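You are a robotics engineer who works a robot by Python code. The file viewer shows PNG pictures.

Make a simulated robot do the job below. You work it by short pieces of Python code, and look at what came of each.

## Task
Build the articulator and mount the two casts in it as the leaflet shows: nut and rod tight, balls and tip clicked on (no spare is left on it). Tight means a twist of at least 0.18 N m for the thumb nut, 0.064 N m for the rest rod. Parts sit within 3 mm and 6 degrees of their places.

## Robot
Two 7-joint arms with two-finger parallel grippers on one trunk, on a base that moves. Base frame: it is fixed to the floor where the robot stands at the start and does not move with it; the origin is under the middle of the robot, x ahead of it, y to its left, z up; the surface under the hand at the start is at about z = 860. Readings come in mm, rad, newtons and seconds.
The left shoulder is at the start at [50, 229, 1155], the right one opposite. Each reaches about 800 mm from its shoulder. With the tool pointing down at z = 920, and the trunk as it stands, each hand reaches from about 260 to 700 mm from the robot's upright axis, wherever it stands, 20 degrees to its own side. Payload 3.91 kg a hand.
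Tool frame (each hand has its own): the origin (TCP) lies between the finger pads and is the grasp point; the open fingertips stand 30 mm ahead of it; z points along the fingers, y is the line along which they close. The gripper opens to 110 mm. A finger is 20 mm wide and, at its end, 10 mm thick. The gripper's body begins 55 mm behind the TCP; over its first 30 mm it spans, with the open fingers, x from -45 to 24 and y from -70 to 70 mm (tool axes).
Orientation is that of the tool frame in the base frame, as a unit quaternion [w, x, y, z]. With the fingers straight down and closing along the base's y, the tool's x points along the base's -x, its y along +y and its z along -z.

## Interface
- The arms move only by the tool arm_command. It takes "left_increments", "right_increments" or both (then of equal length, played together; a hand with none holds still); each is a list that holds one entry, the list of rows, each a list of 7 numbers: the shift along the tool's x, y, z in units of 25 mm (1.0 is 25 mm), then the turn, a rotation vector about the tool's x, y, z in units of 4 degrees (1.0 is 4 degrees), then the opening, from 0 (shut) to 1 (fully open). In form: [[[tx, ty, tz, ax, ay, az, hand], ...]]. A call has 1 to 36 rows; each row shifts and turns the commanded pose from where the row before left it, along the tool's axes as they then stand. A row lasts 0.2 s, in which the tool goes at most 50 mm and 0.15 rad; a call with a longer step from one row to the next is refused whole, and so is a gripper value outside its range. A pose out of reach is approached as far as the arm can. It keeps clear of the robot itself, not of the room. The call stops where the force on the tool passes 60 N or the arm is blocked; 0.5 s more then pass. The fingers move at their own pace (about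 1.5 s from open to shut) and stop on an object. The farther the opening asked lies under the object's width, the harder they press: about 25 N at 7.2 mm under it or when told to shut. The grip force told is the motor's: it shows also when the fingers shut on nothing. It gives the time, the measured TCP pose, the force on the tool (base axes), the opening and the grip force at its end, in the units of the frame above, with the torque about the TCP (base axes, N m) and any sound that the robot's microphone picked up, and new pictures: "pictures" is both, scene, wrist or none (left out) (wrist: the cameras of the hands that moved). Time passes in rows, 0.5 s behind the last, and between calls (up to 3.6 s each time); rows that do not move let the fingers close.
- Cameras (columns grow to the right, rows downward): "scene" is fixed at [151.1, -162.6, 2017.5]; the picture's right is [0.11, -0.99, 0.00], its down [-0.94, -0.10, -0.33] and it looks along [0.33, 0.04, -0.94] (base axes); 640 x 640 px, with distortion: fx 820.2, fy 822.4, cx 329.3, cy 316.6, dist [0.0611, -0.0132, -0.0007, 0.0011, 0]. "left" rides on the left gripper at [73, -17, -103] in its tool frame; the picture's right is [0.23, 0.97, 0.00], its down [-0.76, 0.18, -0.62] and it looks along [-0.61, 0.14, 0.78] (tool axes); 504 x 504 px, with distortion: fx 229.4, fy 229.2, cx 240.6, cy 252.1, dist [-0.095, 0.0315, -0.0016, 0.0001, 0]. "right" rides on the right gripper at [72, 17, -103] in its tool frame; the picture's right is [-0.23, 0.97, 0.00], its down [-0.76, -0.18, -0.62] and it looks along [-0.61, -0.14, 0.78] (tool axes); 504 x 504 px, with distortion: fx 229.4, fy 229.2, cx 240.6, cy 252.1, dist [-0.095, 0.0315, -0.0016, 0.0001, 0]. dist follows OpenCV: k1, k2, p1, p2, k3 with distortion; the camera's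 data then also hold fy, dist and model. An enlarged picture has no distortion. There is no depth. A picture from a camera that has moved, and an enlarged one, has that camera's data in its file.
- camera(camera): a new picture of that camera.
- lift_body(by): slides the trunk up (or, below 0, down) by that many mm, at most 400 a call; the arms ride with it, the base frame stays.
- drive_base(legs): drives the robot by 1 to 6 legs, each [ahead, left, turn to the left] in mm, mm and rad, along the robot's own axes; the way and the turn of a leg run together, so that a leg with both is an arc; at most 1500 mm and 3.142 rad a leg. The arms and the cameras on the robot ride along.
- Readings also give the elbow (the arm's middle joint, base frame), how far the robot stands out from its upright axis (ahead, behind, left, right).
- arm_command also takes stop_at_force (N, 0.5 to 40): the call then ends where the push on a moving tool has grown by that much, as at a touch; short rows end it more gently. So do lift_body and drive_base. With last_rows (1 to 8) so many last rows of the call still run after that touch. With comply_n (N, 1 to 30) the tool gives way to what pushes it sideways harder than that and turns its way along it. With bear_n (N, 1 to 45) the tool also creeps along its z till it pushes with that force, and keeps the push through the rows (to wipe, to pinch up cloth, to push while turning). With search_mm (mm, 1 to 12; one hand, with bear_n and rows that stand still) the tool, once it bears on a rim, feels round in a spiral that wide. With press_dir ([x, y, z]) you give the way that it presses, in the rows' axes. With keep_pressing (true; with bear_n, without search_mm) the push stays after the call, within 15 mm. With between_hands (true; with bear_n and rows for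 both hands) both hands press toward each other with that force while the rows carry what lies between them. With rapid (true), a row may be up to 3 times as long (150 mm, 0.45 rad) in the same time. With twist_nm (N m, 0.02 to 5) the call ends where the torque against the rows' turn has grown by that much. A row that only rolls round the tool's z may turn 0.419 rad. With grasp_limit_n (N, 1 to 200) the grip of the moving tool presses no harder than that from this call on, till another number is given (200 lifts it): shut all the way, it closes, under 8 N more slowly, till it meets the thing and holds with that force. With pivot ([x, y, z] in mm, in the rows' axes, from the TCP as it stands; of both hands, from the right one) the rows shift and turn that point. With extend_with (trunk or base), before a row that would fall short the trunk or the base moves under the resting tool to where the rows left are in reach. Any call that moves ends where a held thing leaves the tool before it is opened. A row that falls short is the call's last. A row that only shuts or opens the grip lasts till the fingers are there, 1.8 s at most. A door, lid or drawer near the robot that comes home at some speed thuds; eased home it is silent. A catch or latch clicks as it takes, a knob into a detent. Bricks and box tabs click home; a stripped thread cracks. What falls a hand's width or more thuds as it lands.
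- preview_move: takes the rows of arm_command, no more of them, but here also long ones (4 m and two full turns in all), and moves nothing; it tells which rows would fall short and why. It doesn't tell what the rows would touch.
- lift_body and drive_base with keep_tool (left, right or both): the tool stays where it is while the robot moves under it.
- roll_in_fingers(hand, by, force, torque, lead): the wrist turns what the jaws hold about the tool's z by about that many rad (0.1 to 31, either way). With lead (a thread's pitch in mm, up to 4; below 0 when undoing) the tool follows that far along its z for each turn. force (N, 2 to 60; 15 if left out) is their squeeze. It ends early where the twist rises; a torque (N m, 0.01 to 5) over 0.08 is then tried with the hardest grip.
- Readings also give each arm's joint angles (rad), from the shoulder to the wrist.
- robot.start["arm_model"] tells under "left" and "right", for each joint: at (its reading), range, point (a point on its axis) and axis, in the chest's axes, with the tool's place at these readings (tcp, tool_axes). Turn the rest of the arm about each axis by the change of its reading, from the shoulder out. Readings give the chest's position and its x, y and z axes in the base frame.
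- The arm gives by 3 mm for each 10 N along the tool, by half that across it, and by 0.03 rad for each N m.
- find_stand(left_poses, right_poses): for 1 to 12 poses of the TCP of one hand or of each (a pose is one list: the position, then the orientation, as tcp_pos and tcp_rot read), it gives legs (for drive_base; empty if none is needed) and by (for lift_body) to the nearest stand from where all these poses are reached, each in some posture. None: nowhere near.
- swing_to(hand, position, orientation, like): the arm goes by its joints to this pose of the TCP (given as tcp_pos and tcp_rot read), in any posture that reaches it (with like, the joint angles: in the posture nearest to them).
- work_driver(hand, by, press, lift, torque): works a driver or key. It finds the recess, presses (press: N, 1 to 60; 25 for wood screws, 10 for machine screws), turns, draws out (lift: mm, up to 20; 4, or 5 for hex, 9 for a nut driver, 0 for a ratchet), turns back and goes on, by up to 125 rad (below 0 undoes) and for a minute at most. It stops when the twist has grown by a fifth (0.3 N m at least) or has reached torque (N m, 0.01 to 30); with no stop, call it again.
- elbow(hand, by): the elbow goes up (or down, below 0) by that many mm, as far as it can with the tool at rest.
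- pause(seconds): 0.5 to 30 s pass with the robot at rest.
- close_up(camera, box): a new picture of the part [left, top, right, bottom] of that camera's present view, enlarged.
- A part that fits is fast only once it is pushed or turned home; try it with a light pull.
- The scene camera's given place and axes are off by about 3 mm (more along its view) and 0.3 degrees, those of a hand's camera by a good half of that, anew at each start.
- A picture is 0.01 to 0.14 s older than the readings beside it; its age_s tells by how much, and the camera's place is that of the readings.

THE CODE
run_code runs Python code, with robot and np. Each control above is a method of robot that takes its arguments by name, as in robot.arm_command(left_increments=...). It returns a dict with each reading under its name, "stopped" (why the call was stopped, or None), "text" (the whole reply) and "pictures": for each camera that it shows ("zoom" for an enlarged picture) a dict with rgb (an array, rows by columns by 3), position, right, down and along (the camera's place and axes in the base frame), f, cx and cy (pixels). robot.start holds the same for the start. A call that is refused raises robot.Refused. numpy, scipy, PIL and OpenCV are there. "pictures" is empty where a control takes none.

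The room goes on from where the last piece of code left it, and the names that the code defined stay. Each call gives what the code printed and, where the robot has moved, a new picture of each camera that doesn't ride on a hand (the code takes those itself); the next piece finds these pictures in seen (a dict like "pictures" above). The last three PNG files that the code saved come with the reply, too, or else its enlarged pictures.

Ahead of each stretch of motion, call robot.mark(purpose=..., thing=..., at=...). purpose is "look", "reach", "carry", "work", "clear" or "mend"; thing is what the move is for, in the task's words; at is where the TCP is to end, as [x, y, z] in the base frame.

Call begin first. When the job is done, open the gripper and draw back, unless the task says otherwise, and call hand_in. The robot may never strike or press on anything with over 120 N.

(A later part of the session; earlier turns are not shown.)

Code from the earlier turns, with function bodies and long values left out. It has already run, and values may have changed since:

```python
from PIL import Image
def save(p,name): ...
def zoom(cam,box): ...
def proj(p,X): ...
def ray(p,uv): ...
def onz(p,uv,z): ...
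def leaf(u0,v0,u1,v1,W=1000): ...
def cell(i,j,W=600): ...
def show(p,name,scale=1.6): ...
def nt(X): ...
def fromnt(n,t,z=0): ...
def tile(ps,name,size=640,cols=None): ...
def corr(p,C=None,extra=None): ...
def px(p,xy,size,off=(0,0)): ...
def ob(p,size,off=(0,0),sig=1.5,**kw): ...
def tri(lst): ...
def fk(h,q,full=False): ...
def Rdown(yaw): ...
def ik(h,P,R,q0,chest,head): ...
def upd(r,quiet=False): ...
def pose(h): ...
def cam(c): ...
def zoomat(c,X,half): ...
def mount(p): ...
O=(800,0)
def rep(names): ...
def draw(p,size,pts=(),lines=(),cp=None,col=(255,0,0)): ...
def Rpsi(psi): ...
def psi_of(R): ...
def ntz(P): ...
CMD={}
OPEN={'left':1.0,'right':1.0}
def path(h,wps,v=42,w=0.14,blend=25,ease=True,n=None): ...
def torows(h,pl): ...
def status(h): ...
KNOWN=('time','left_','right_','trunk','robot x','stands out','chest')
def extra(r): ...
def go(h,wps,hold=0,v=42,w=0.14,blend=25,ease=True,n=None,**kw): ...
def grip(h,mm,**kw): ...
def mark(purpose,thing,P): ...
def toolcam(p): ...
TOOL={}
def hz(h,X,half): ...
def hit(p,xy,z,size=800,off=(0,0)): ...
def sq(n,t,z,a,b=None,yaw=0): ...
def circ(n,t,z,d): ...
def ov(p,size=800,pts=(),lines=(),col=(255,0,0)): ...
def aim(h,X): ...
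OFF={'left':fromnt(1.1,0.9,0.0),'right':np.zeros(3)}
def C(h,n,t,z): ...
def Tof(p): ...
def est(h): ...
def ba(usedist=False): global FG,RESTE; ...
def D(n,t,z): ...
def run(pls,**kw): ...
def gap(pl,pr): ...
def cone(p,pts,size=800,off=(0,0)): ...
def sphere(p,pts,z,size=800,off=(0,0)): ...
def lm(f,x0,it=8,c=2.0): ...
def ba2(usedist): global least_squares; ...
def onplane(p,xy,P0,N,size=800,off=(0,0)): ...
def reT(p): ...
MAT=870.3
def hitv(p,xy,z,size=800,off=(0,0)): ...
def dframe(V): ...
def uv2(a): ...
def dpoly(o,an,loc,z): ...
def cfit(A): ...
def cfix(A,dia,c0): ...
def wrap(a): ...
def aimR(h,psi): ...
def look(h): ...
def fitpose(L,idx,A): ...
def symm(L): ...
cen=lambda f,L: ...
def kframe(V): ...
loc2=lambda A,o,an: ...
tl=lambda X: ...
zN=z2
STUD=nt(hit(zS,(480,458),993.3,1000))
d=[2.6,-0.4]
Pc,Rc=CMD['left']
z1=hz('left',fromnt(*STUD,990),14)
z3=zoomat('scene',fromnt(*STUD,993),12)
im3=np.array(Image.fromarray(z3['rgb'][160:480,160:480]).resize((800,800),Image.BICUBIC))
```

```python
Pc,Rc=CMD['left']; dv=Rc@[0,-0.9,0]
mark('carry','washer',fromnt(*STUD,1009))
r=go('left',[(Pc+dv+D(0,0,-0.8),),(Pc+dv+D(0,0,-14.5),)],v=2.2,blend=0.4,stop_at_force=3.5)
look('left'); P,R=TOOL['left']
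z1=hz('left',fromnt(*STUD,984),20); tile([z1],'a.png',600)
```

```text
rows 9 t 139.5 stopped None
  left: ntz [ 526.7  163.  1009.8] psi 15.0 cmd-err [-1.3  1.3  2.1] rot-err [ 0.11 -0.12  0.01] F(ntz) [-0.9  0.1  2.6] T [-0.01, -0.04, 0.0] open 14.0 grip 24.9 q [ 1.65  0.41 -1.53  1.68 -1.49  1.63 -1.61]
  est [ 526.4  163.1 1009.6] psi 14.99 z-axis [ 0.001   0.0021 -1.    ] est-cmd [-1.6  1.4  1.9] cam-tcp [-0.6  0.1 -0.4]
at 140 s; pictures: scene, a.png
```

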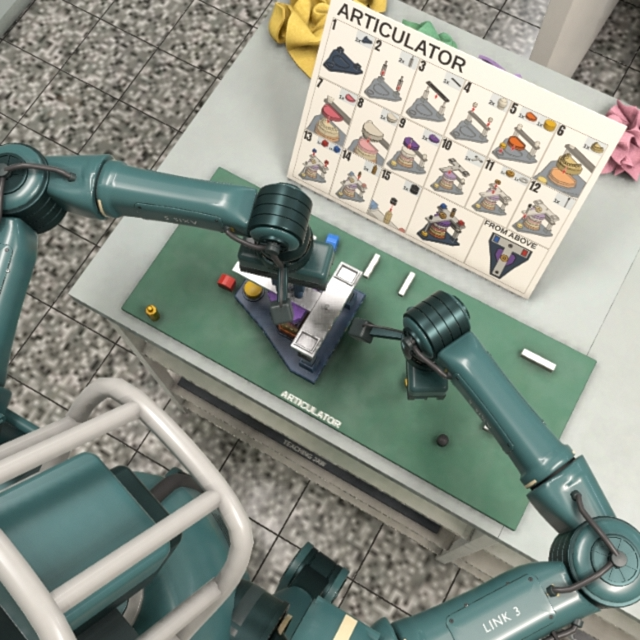

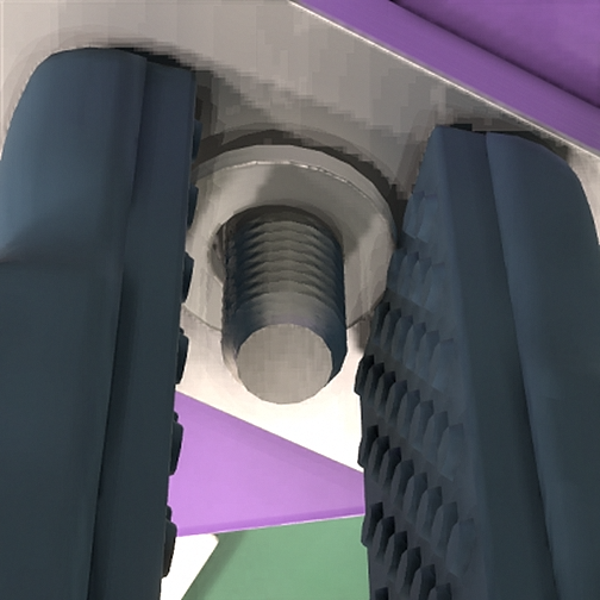

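```python
V=nt(hit(zN,[(1043,196),(1136,213),(1204,278),(1228,362),(1208,442),(1146,502),(1063,524),(980,508),(911,458),(879,377),(892,294),(953,229)],883.6,700,(700,0))); cN=V.mean(0); vv=V-cN
aN=np.degrees(np.angle(np.exp(12j*np.arctan2(vv[:,1],vv[:,0])).mean())/12); print(cN.round(1),np.linalg.norm(vv,axis=1).mean()*2,aN)
print([(zb,(nt(hit(zN,(1045,152),zb,700,(700,0)))-V[0]).round(1)) for zb in(870,872,874)],'hole',np.linalg.norm(np.diff(hit(zN,[(997,372),(1108,370)],883.6,700,(700,0)),axis=0)))
cand=aN+15+30*np.arange(-6,6); psN=cand[np.argmin(abs(cand+55))]; print(psN)
G=aim('right',fromnt(*cN,0)); G[2]=MAT+3+30-0.3
pr=path('right',[(G,aimR('right',psN),42)],v=10)
mark('clear','washer',fromnt(635,375,1010))
grip('left',26)
P=CMD['left'][0].copy(); OFF['left']=D(-1.8,1.2,1.0)
pl=path('left',[(P+D(0,0,32),),(C('left',600,310,1040),None,34),(C('left',635,375,1015),Rpsi(20))],blend=14)
mark('reach','thumb nut',G)
run({'left':pl,'right':pr})
grip('right',0)
look('right'); P,R=TOOL['right']; GZ=P[2]-MAT; print(GZ)
z1=hz('right',P+R@[0,0,22],28); cam('scene'); z3=zoomat('scene',fromnt(*STUD,985),25)
tile([ov(z1,lines=[circ(*nt(P+R@[0,0,20]),883.6,29.5),circ(*nt(P+R@[0,0,20]),883.6,9.5)]),z3],'a.png',700)
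```

```text
[521.4 -40.5] 30.06216980010396 -9.8806538496129
[(870, array([ 0.3, -0.9])), (872, array([ 0.2, -0.3])), (874, array([-0. ,  0.4]))] hole 9.559258035200411
-54.8806538496129
rows 1 t 140.1 stopped None
  >> left_mean force: [-0.16, -0.29, 1.47]
  left: ntz [ 524.8  163.2 1008.2] psi 14.9 cmd-err [-3.1  1.5  0.5] rot-err [ 0.11 -0.12 -0.1 ] F(ntz) [-0.4 -0.2 -0.8] T [-0.02, 0.0, 0.01] open 26.2 grip 0.2 q [ 1.65  0.41 -1.53  1.68 -1.5   1.63 -1.61]
rows 9 t 142.3 stopped None
  left: ntz [ 633.3  374.  1015.1] psi 19.6 cmd-err [-3.5  0.2  1.1] rot-err [ 0.01  0.34 -0.4 ] F(ntz) [1.  0.5 0.3] T [0.01, -0.01, 0.0] open 33.9 grip 0.1 q [ 1.63  0.71 -1.51  1.3  -1.55  1.68 -2.2 ]
  right: ntz [521.2 -39.6 903.8] psi -55.1 cmd-err [0.  2.3 0.8] rot-err [ 0.48  0.05 -0.3 ] F(ntz) [-0.1 -0.3 -0.1] T [-0.01, 0.02, 0.02] open 41.4 grip 0.0 q [ 1.4   0.68 -1.56  1.8  -1.71  1.51 -1.07]
rows 1 t 143.1 stopped None
  >> right_mean force: [-0.02, 0.08, -0.08]
  right: ntz [520.5 -39.3 902.2] psi -55.1 cmd-err [-0.6  2.6 -0.8] rot-err [ 0.48  0.05 -0.3 ] F(ntz) [ 0.2  0.4 -0.5] T [0.02, -0.02, -0.01] open 28.9 grip 25.0 q [ 1.4   0.68 -1.56  1.8  -1.71  1.51 -1.07]
  est [521.4 -39.8 903.3] psi -55.05 z-axis [-0.0048  0.0075 -1.    ] est-cmd [0.2 2.1 0.3] cam-tcp [ 1.6 -1.   2.3]
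33.02670470402211
at 143 s; pictures: scene, a.png
```

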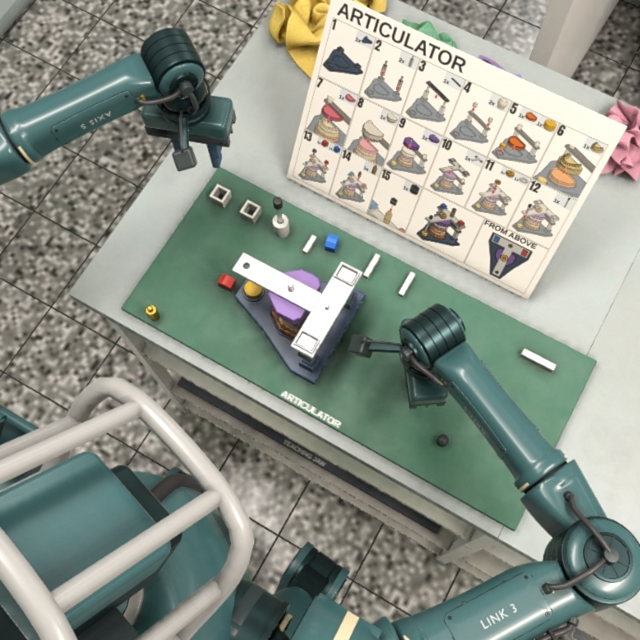

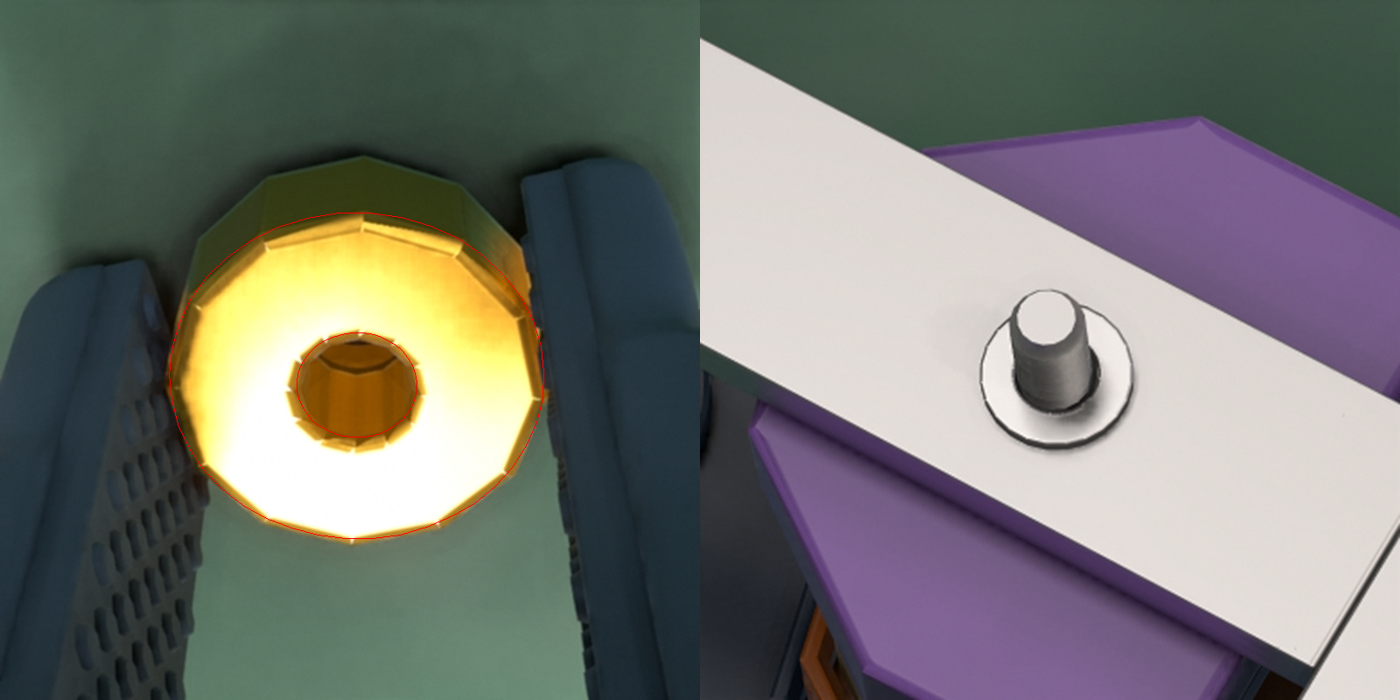

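```python
WASH=cfit(nt(hit(z3,[(981,373),(1133,373),(1057,443),(1003,424),(1111,424),(1110,322)],979.6,700,(700,0)))); print(WASH,[nt(hit(z3,(1047,318),zz,700,(700,0))).round(1) for zz in(992,993.3,994.6)])
STUD=nt(hit(z3,(1047,318),993.3,700,(700,0)))
P=CMD['right'][0].copy(); OFF['right']=D(1.0,1.2,-0.3)
mark('carry','thumb nut',fromnt(*STUD,1026))
pr=path('right',[(P+D(0,-3,95),None,0),(C('right',522,30,1052),Rpsi(-25)),(C('right',*STUD,1052),Rpsi(28)),(C('right',*STUD,1042),Rpsi(30))],blend=24)
print(gap([(CMD['left'][0],CMD['left'][1],0)],pr))
run({'right':pr})
look('right'); P,R=TOOL['right']
z1=hz('right',fromnt(*STUD,998),28); cam('scene'); z3=zoomat('scene',fromnt(*STUD,1000),25)
tile([ov(z1,lines=[circ(*nt(P+R@[0,0,20]),P[2]-GZ+13.3,29.5),circ(*WASH[0],979.6,15.8),circ(*STUD,990.5,8)]),z3],'a.png',800)
```

```text
(array([527.17814459, 163.242011  ]), np.float64(15.788732061405234)) [array([528.1, 164.2]), array([527.7, 163.9]), array([527.3, 163.6])]
144
rows 15 t 146.5 stopped None
  right: ntz [ 527.5  162.  1044.3] psi 29.6 cmd-err [ 0.8 -0.8  2. ] rot-err [ 0.33  0.25 -0.43] F(ntz) [-1.   0.1 -0.6] T [0.03, -0.01, 0.01] open 28.9 grip 25.3 q [ 1.64  0.06 -1.41  1.37 -1.53  1.74 -2.34]
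  est [ 527.8  162.2 1044.9] psi 29.63 z-axis [-0.0046  0.0031 -1.    ] est-cmd [ 1.1 -0.5  2.6] cam-tcp [0.7 0.5 1.1]
at 147 s; pictures: scene, a.png
```

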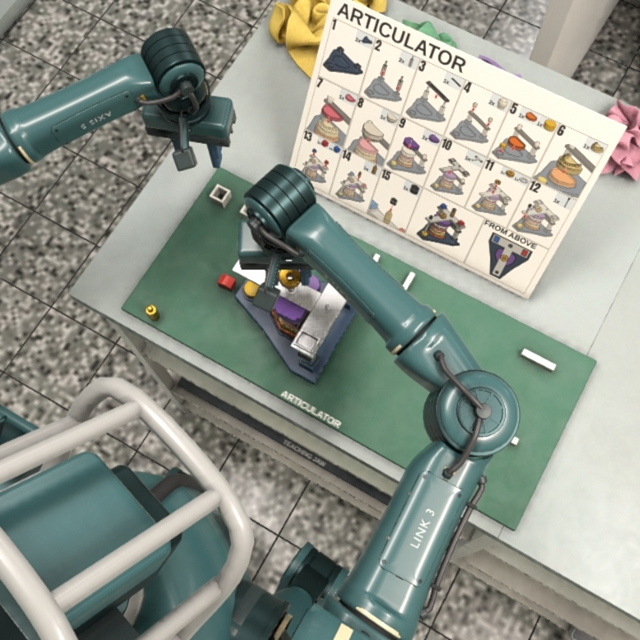

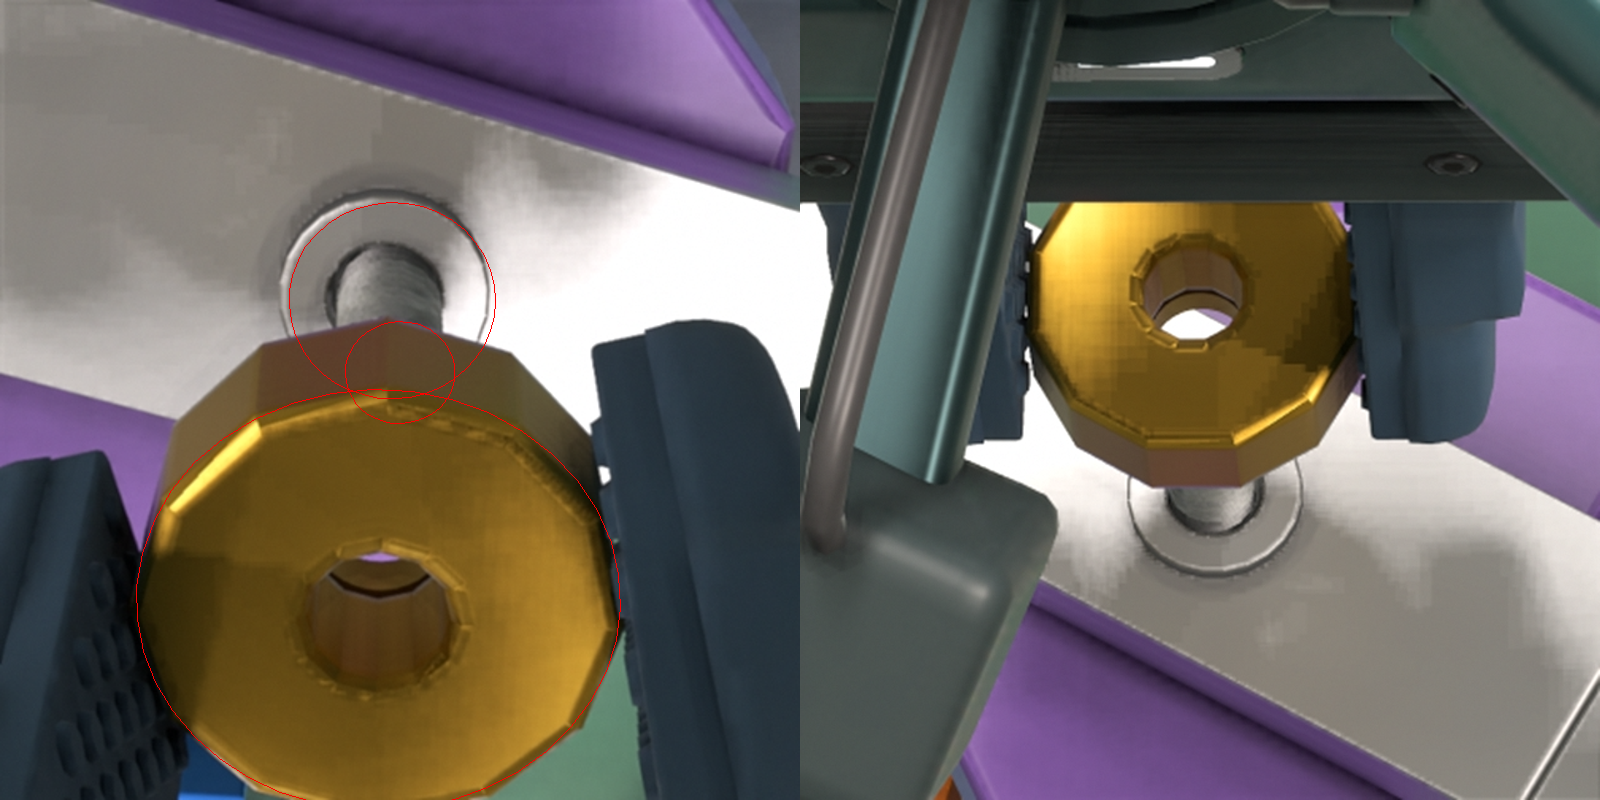

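```python
for zz in(1024,1025.5): print('scene',(STUD-nt(hit(z3,(1191,293),zz,800,O))).round(1))
for zz in(978.5,979.6):
    w_=cfit(nt(hit(z1,[(281,292),(490,292),(385,196),(312,222),(459,222)],zz))); print('hand',w_,(w_[0]+STUD-WASH[0]-nt(P+R@[-0.1,0,33])).round(1))
Pc=CMD['right'][0].copy(); d=[-0.1,1.0]
r=go('right',[(Pc+D(d[0],d[1],-8),),(Pc+D(d[0],d[1],-31),)],v=3,blend=2,stop_at_force=4)
look('right'); P,R=TOOL['right']; print('nut bottom',P[2]-GZ)
z1=hz('right',fromnt(*STUD,993),24); cam('scene'); z3=zoomat('scene',fromnt(*STUD,995),25); tile([z1,z3],'a.png',700)
```

```text
scene [-0.7  0.2]
scene [-0.2  0.6]
hand (array([527.30475175, 162.7382829 ]), np.float64(16.098248719166605)) [0.1 1.1]
hand (array([526.85255859, 162.6003407 ]), np.float64(15.993187368943671)) [-0.4  0.9]
rows 12 t 148.6 stopped stopped in row 8 (right hand): the force on the tool changed by as much as was asked; the commanded pose now lies on the row's line, as far along as the tool got
  right: ntz [ 527.8  165.  1027.9] psi 29.5 cmd-err [ 1.2  1.3 -0.3] rot-err [ 0.33  0.25 -0.54] F(ntz) [-0.3 -0.3  1.2] T [-0.01, 0.02, 0.03] open 28.9 grip 25.3 q [ 1.62  0.05 -1.43  1.37 -1.55  1.72 -2.34]
  est [ 527.8  165.  1028.8] psi 29.48 z-axis [-0.0043  0.0031 -1.    ] est-cmd [1.3 1.3 0.6] cam-tcp [ 0.1 -0.1  1.9]
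nut bottom 995.8024254482349
at 149 s; pictures: scene, a.png
```

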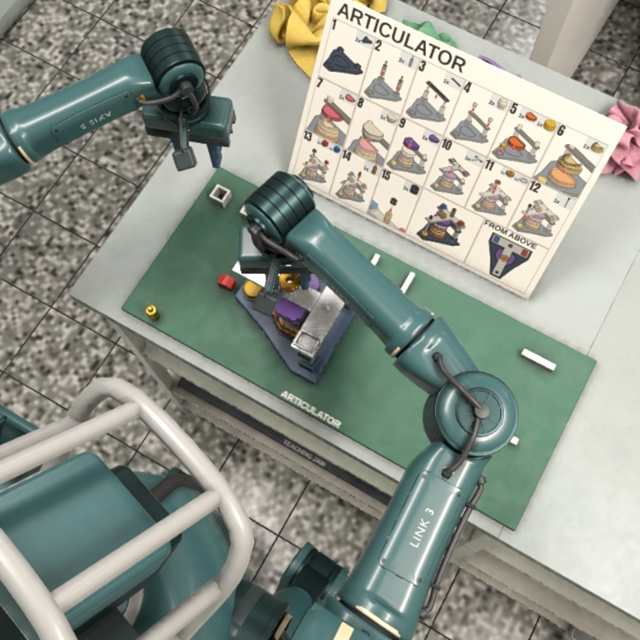

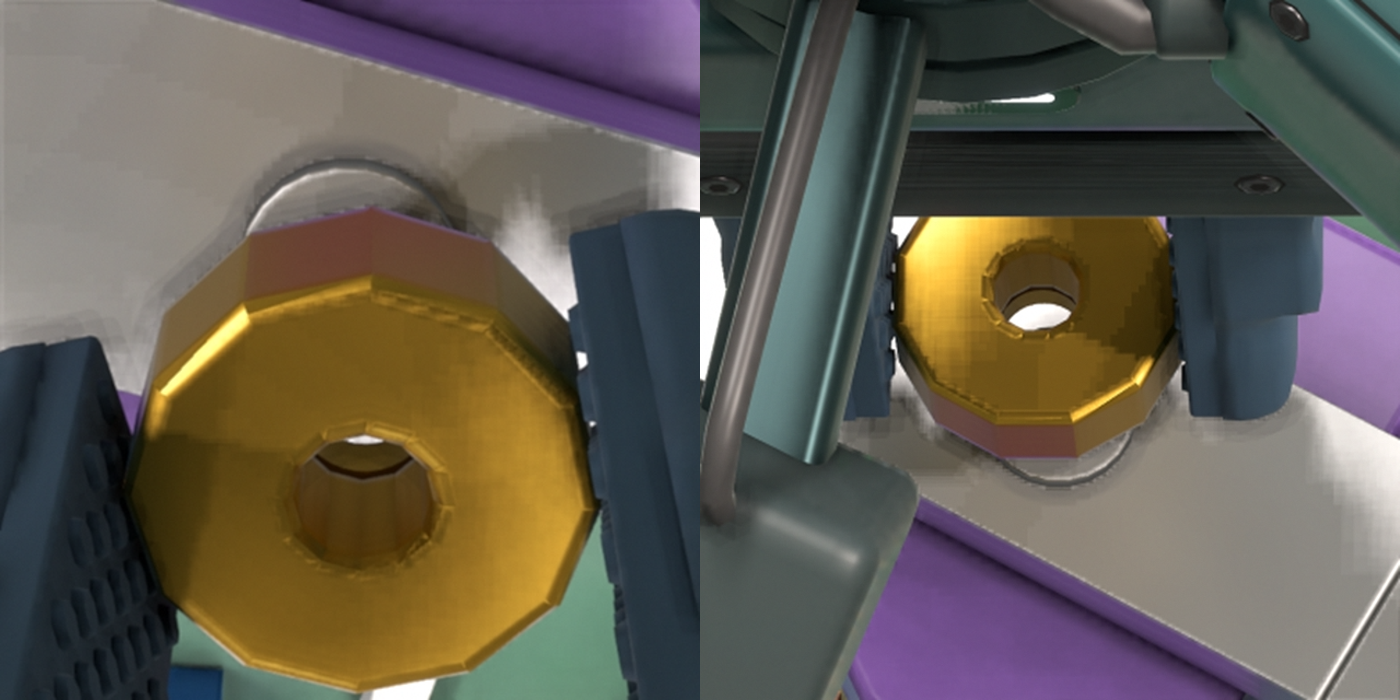

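```python
for zz in(1006,1008,1010): print('scene',zz,(STUD-nt(hit(z3,(1033,288),zz,700,(700,0)))).round(1))
for zz in(978.5,979.6,981):
    w_=cfix(nt(hit(z1,[(250,222),(285,180),(345,164),(400,178),(440,210)],zz)),15.8,STUD); print('hand',w_,(w_[0]+STUD-WASH[0]-nt(P+R@[-0.1,0,33])).round(1))
z3=zoomat('scene',fromnt(*STUD,1000),12); im3=np.array(Image.fromarray(z3['rgb'][160:480,160:480]).resize((800,800),Image.BICUBIC))
z1=hz('right',fromnt(*STUD,1004),9)
z3c=dict(z3); z3c['rgb']=z3['rgb'][160:480,160:480]; z3c['cx']-=160; z3c['cy']-=160
tile([ov(z1,700,lines=[circ(*STUD,993.3,5.8)]),ov(z3c,700,lines=[circ(*STUD,993.3,5.8),circ(*WASH[0],979.6,15.8)])],'a.png',700)
```

```text
scene 1006 [-1.5 -2.1]
scene 1008 [-0.9 -1.6]
scene 1010 [-0.3 -1.1]
hand (array([526.65297809, 160.44379097]), array([-0.3,  0.2,  0.2, -0. , -0.2])) [-0.6 -4. ]
hand (array([526.22243568, 160.35299621]), array([-0.3,  0.2,  0.2, -0. , -0.2])) [-1.1 -4.1]
hand (array([525.67428341, 160.23736628]), array([-0.4,  0.2,  0.2, -0. , -0.3])) [-1.6 -4.2]
at 149 s; pictures: a.png
```

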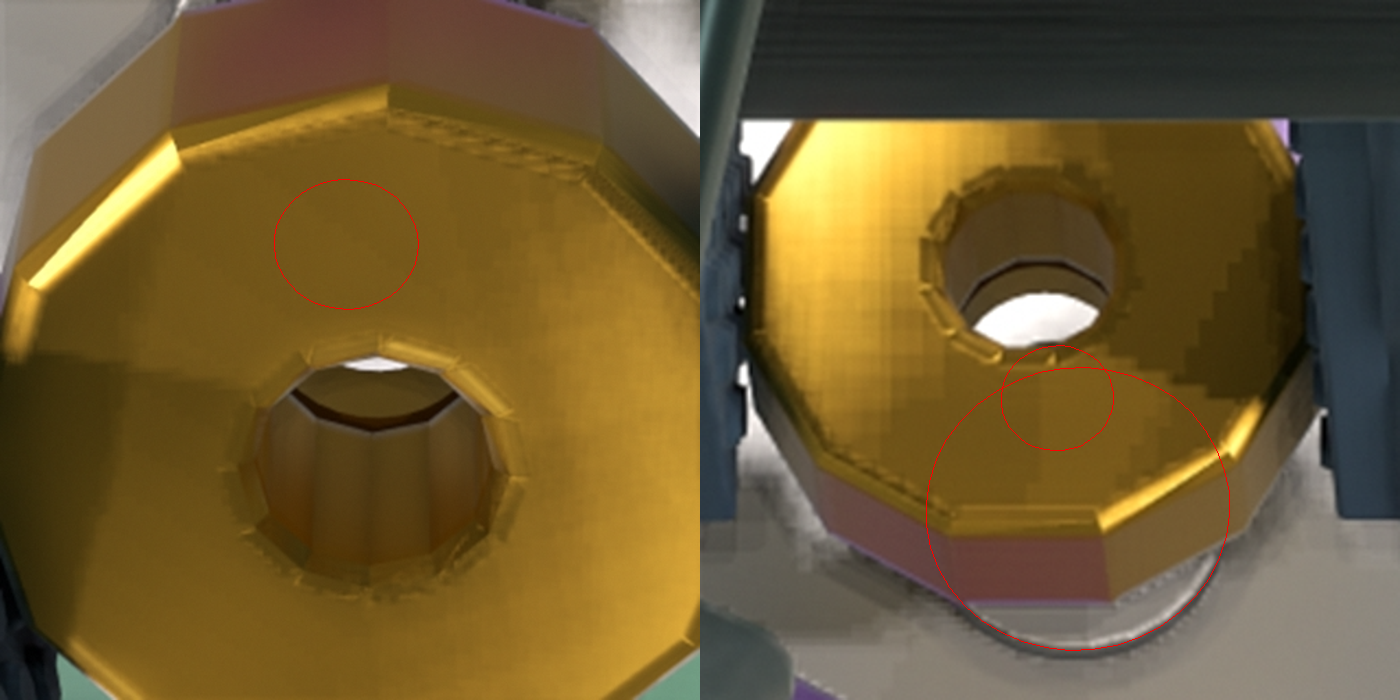

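```python
z1=hz('right',fromnt(*STUD,993),24)
for zz in(978.5,979.6,981):
    w_=cfix(nt(hit(z1,[(250,222),(285,180),(345,164),(400,178),(440,210)],zz,700)),15.8,STUD); print('hand',w_,(w_[0]+STUD-WASH[0]-nt(P+R@[-0.1,0,33])).round(1))
V=hit(z1,[(372,277),(494,309),(577,400),(597,507),(560,604),(469,672),(356,690),(250,668),(166,598),(131,495),(153,389),(245,308)],P[2]-GZ+13.3,700); print(((V.mean(0)-P)@R).round(2),np.linalg.norm(V-V.mean(0),axis=1).mean()*2)
```

```text
hand (array([527.03164791, 163.70702571]), array([-0. ,  0.1, -0. , -0.1,  0.1])) [-0.3 -0.8]
hand (array([526.60052091, 163.59353609]), array([-0.1,  0.1, -0. , -0.1,  0.1])) [-0.7 -0.9]
hand (array([526.05170116, 163.44905182]), array([-0.1,  0.1, -0. , -0.1,  0.1])) [-1.2 -1. ]
[-0.44 -0.01 19.73] 29.94372617823917
at 149 s; pictures: 390_zoom.png
```

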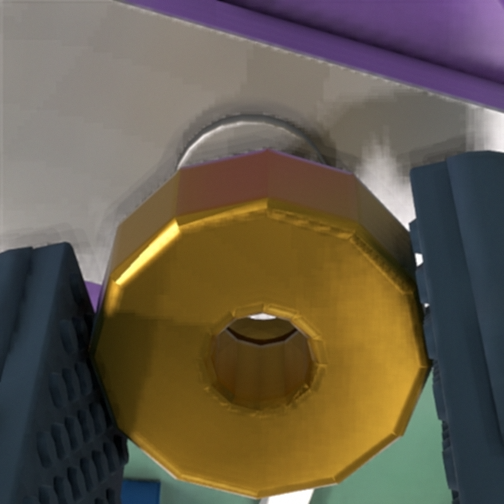

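```python
Pc=CMD['right'][0].copy(); d=[-1.0,-1.15]
r=go('right',[(Pc+D(d[0],d[1],0.6),),(Pc+D(d[0],d[1],-9),)],v=1.5,blend=0.3,stop_at_force=4)
look('right'); P,R=TOOL['right']; print('nut bottom',P[2]-GZ)
def scz(X,half=12,k=2):
    cam('scene'); z=zoomat('scene',X,half); n=z['rgb'].shape[0]; m=int(n*(1-1/k)/2)
    z=dict(z); z['rgb']=z['rgb'][m:n-m,m:n-m]; z['cx']-=m; z['cy']-=m; return z
z3=scz(fromnt(*STUD,1000)); z1=hz('right',fromnt(*STUD,993),24)
tile([z1,ov(z3,700,lines=[circ(*STUD,993.3,5.8),circ(*WASH[0],979.6,15.8)])],'a.png',700)
```

```text
rows 10 t 150.9 stopped None
  right: ntz [ 526.3  163.9 1020.1] psi 29.9 cmd-err [0.7 1.3 0.9] rot-err [ 0.34  0.13 -0.08] F(ntz) [-0.  -0.4 -0.6] T [0.02, -0.01, 0.0] open 28.9 grip 25.0 q [ 1.6   0.06 -1.44  1.39 -1.56  1.7  -2.34]
  est [ 526.5  163.4 1020. ] psi 29.96 z-axis [-0.0046  0.0048 -1.    ] est-cmd [0.9 0.8 0.8] cam-tcp [ 0.3 -0.9 -0.2]
nut bottom 986.9628457271049
at 151 s; pictures: scene, a.png
```

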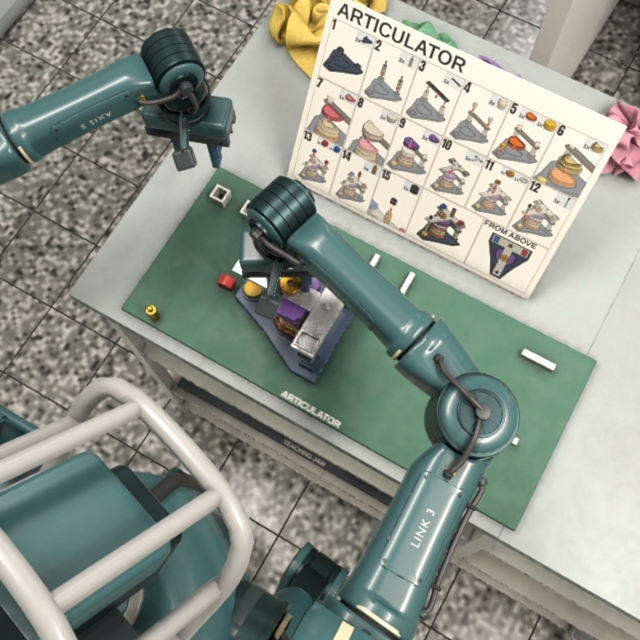

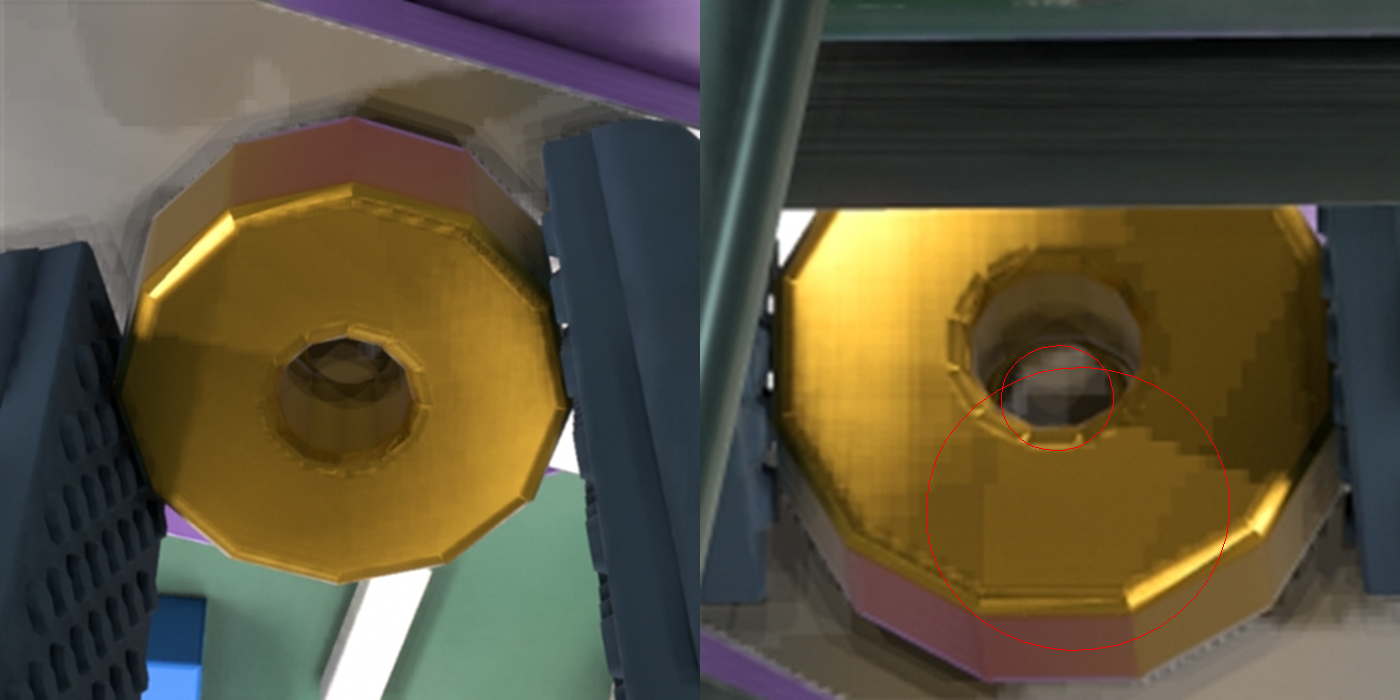

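```python
Pc=CMD['right'][0].copy()
r=go('right',[(Pc+D(0.1,-0.2,-8),)],v=1.5,stop_at_force=4)
look('right'); P,R=TOOL['right']; print('nut bottom',P[2]-GZ)
z3=scz(fromnt(*STUD,1000)); z1=hz('right',fromnt(*STUD,990),24)
tile([z1,ov(z3,700,lines=[circ(*STUD,993.3,5.8),circ(*WASH[0],979.6,15.8)])],'a.png',700)
```

```text
rows 7 t 152.4 stopped stopped in row 5 (right hand): the force on the tool changed by as much as was asked; the commanded pose now lies on the row's line, as far along as the tool got
  right: ntz [ 527.6  162.7 1018.3] psi 30.0 cmd-err [2.  0.2 1.2] rot-err [0.11 0.12 0.04] F(ntz) [-0.  -0.7  1.4] T [-0.06, 0.05, -0.01] open 28.9 grip 24.9 q [ 1.6   0.06 -1.44  1.39 -1.56  1.7  -2.34]
  est [ 526.9  162.9 1018.4] psi 29.99 z-axis [-0.0027 -0.0003 -1.    ] est-cmd [1.3 0.4 1.3] cam-tcp [-1.3  0.5  0.1]
nut bottom 985.3237702991819
at 152 s; pictures: scene, a.png
```

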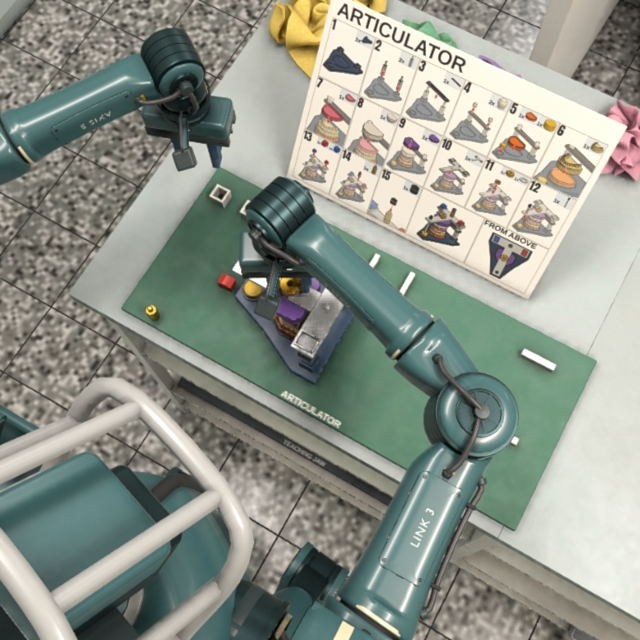

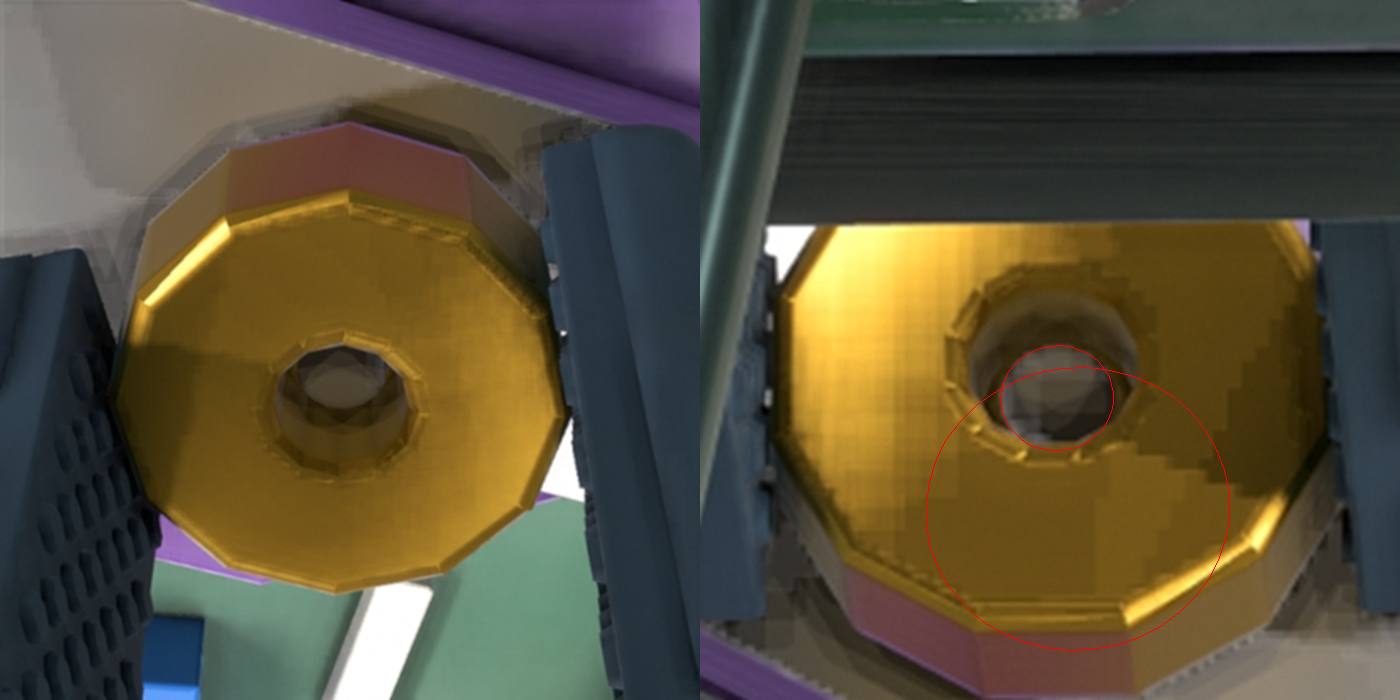

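```python
mark('work','thumb nut',fromnt(*STUD,1013.5))
r=upd(robot.roll_in_fingers(hand='right',by=31,force=15,torque=0.26,lead=1.25),True)
print({k:v for k,v in r.items() if not k.startswith(('left_','right_','text','pictures','chest','trunk','stands','robot'))})
print([l for l in r['text'].split('\n') if not l.startswith(KNOWN)]); status('right')
look('right'); P,R=TOOL['right']
z3=scz(fromnt(*STUD,995),30,1); z1=hz('right',fromnt(*STUD,988),28)
tile([z1,z3],'a.png',700)
```

```text
{'stopped': 'the twist at the wrist rose to the torque asked for', 'time': 219.8, 'fingers rolled': 19.635, 'strokes': 8}
['fingers rolled: 19.635', 'strokes: 8', 'stopped: the twist at the wrist rose to the torque asked for']
  right: ntz [ 527.6  163.7 1013.9] psi 161.9 cmd-err [ 2.   1.1 -3.2] rot-err [ -0.84  -0.48 131.92] F(ntz) [0.6 0.1 0.1] T [0.04, 0.02, 0.01] open 45.4 grip 0.0 q [ 1.66  0.07 -1.52  1.4  -1.51  1.63  1.64]
  est [ 528.   163.7 1014.7] psi 161.9 z-axis [ 0.0117  0.0068 -0.9999] est-cmd [ 2.4  1.2 -2.4] cam-tcp [0.7 0.  1.5]
at 220 s; pictures: scene, a.png
```

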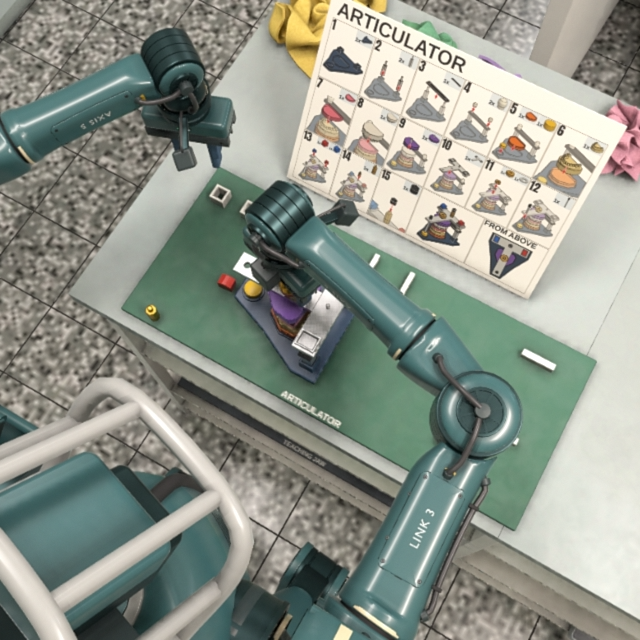

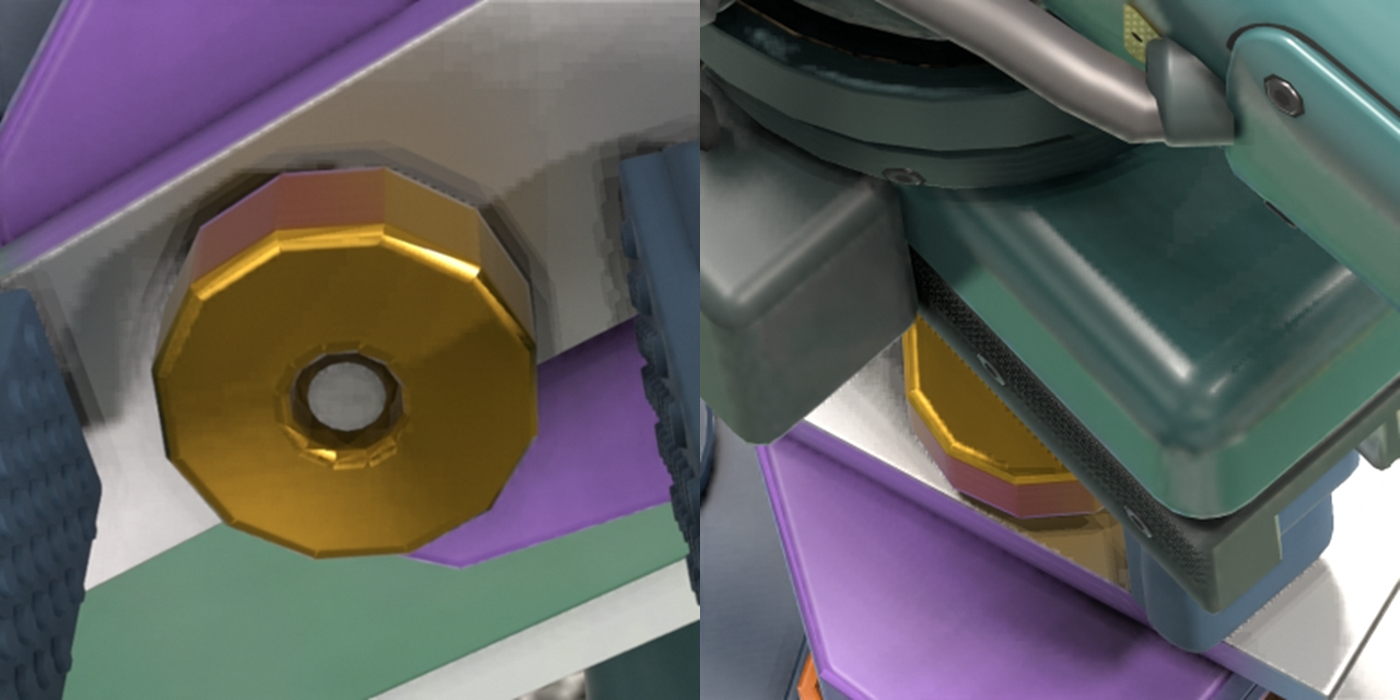

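```python
P,R=TOOL['right']; CMD['right']=[P-OFF['right'],R]; OPEN['right']=45/110
look('left'); zp0=hz('left',fromnt(639,252.6,925),60)
P=CMD['right'][0].copy()
pr=path('right',[(P+D(0,0,30),Rpsi(-190)),(C('right',490,20,1040),Rpsi(-140),32),(C('right',466.5,-111.5,1000),Rpsi(-100)),(C('right',466.5,-111.5,950),Rpsi(-90))],blend=14)
OFF['left']=D(-2.8,0.8,1.0)
pl=path('left',[(C('left',639.8,252.8,1022),Rpsi(30),32),(C('left',639.8,252.8,1008),)],blend=6,v=28)
pl=[(CMD['left'][0],CMD['left'][1],OPEN['left'])]*(len(pr)-len(pl))+pl
print(gap(pl,pr)); assert gap(pl,pr)>100
mark('reach','pin',fromnt(639.8,252.8,981))
run({'left':pl,'right':pr})
look('left'); look('right')
z1=hz('left',fromnt(639,252.6,940),30); z3=scz(fromnt(527,160,975),100,1)
tile([ov(zp0,pts=[fromnt(639.8,252.8,963.6),fromnt(638.2,252.4,899.5)]),ov(z1,pts=[fromnt(639.8,252.8,963.6),fromnt(638.2,252.4,899.5)])],'a.png',800); tile([z3],'b.png',1000)
```

```text
est [ 633.9  372.8 1014.8] psi 19.66 z-axis [-0.0042 -0.     -1.    ] est-cmd [-2.9 -1.   0.8] cam-tcp [ 1.6 -1.6 -1.4]
128
rows 16 t 223.5 stopped None
  left: ntz [ 637.3  248.9 1006.5] psi 29.7 cmd-err [-5.3 -3.1 -0.5] rot-err [ 0.33  0.25 -0.31] F(ntz) [ 0.4 -0.2  0. ] T [0.0, -0.02, 0.0] open 32.1 grip 0.1 q [ 1.62  0.44 -1.51  1.23 -1.56  1.66 -1.82]
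  right: ntz [ 465.  -111.1  950.4] psi -89.5 cmd-err [-0.5  1.6  0.1] rot-err [-0.25 -0.03  0.5 ] F(ntz) [0.2 0.4 0.5] T [0.0, 0.0, -0.01] open 32.2 grip 0.1 q [ 1.43  0.98 -1.46  2.09 -1.64  1.6  -0.48]
  est [ 637.7  248.9 1006.5] psi 29.71 z-axis [-0.0065  0.0028 -1.    ] est-cmd [-4.9 -3.1 -0.5] cam-tcp [ 0.8 -0.  -0. ]
  est [ 465.  -110.9  950.5] psi -89.63 z-axis [ 0.0018 -0.0036 -1.    ] est-cmd [-0.5  1.8  0.2] cam-tcp [0.  0.4 0.1]
at 223 s; pictures: scene, a.png, b.png
```

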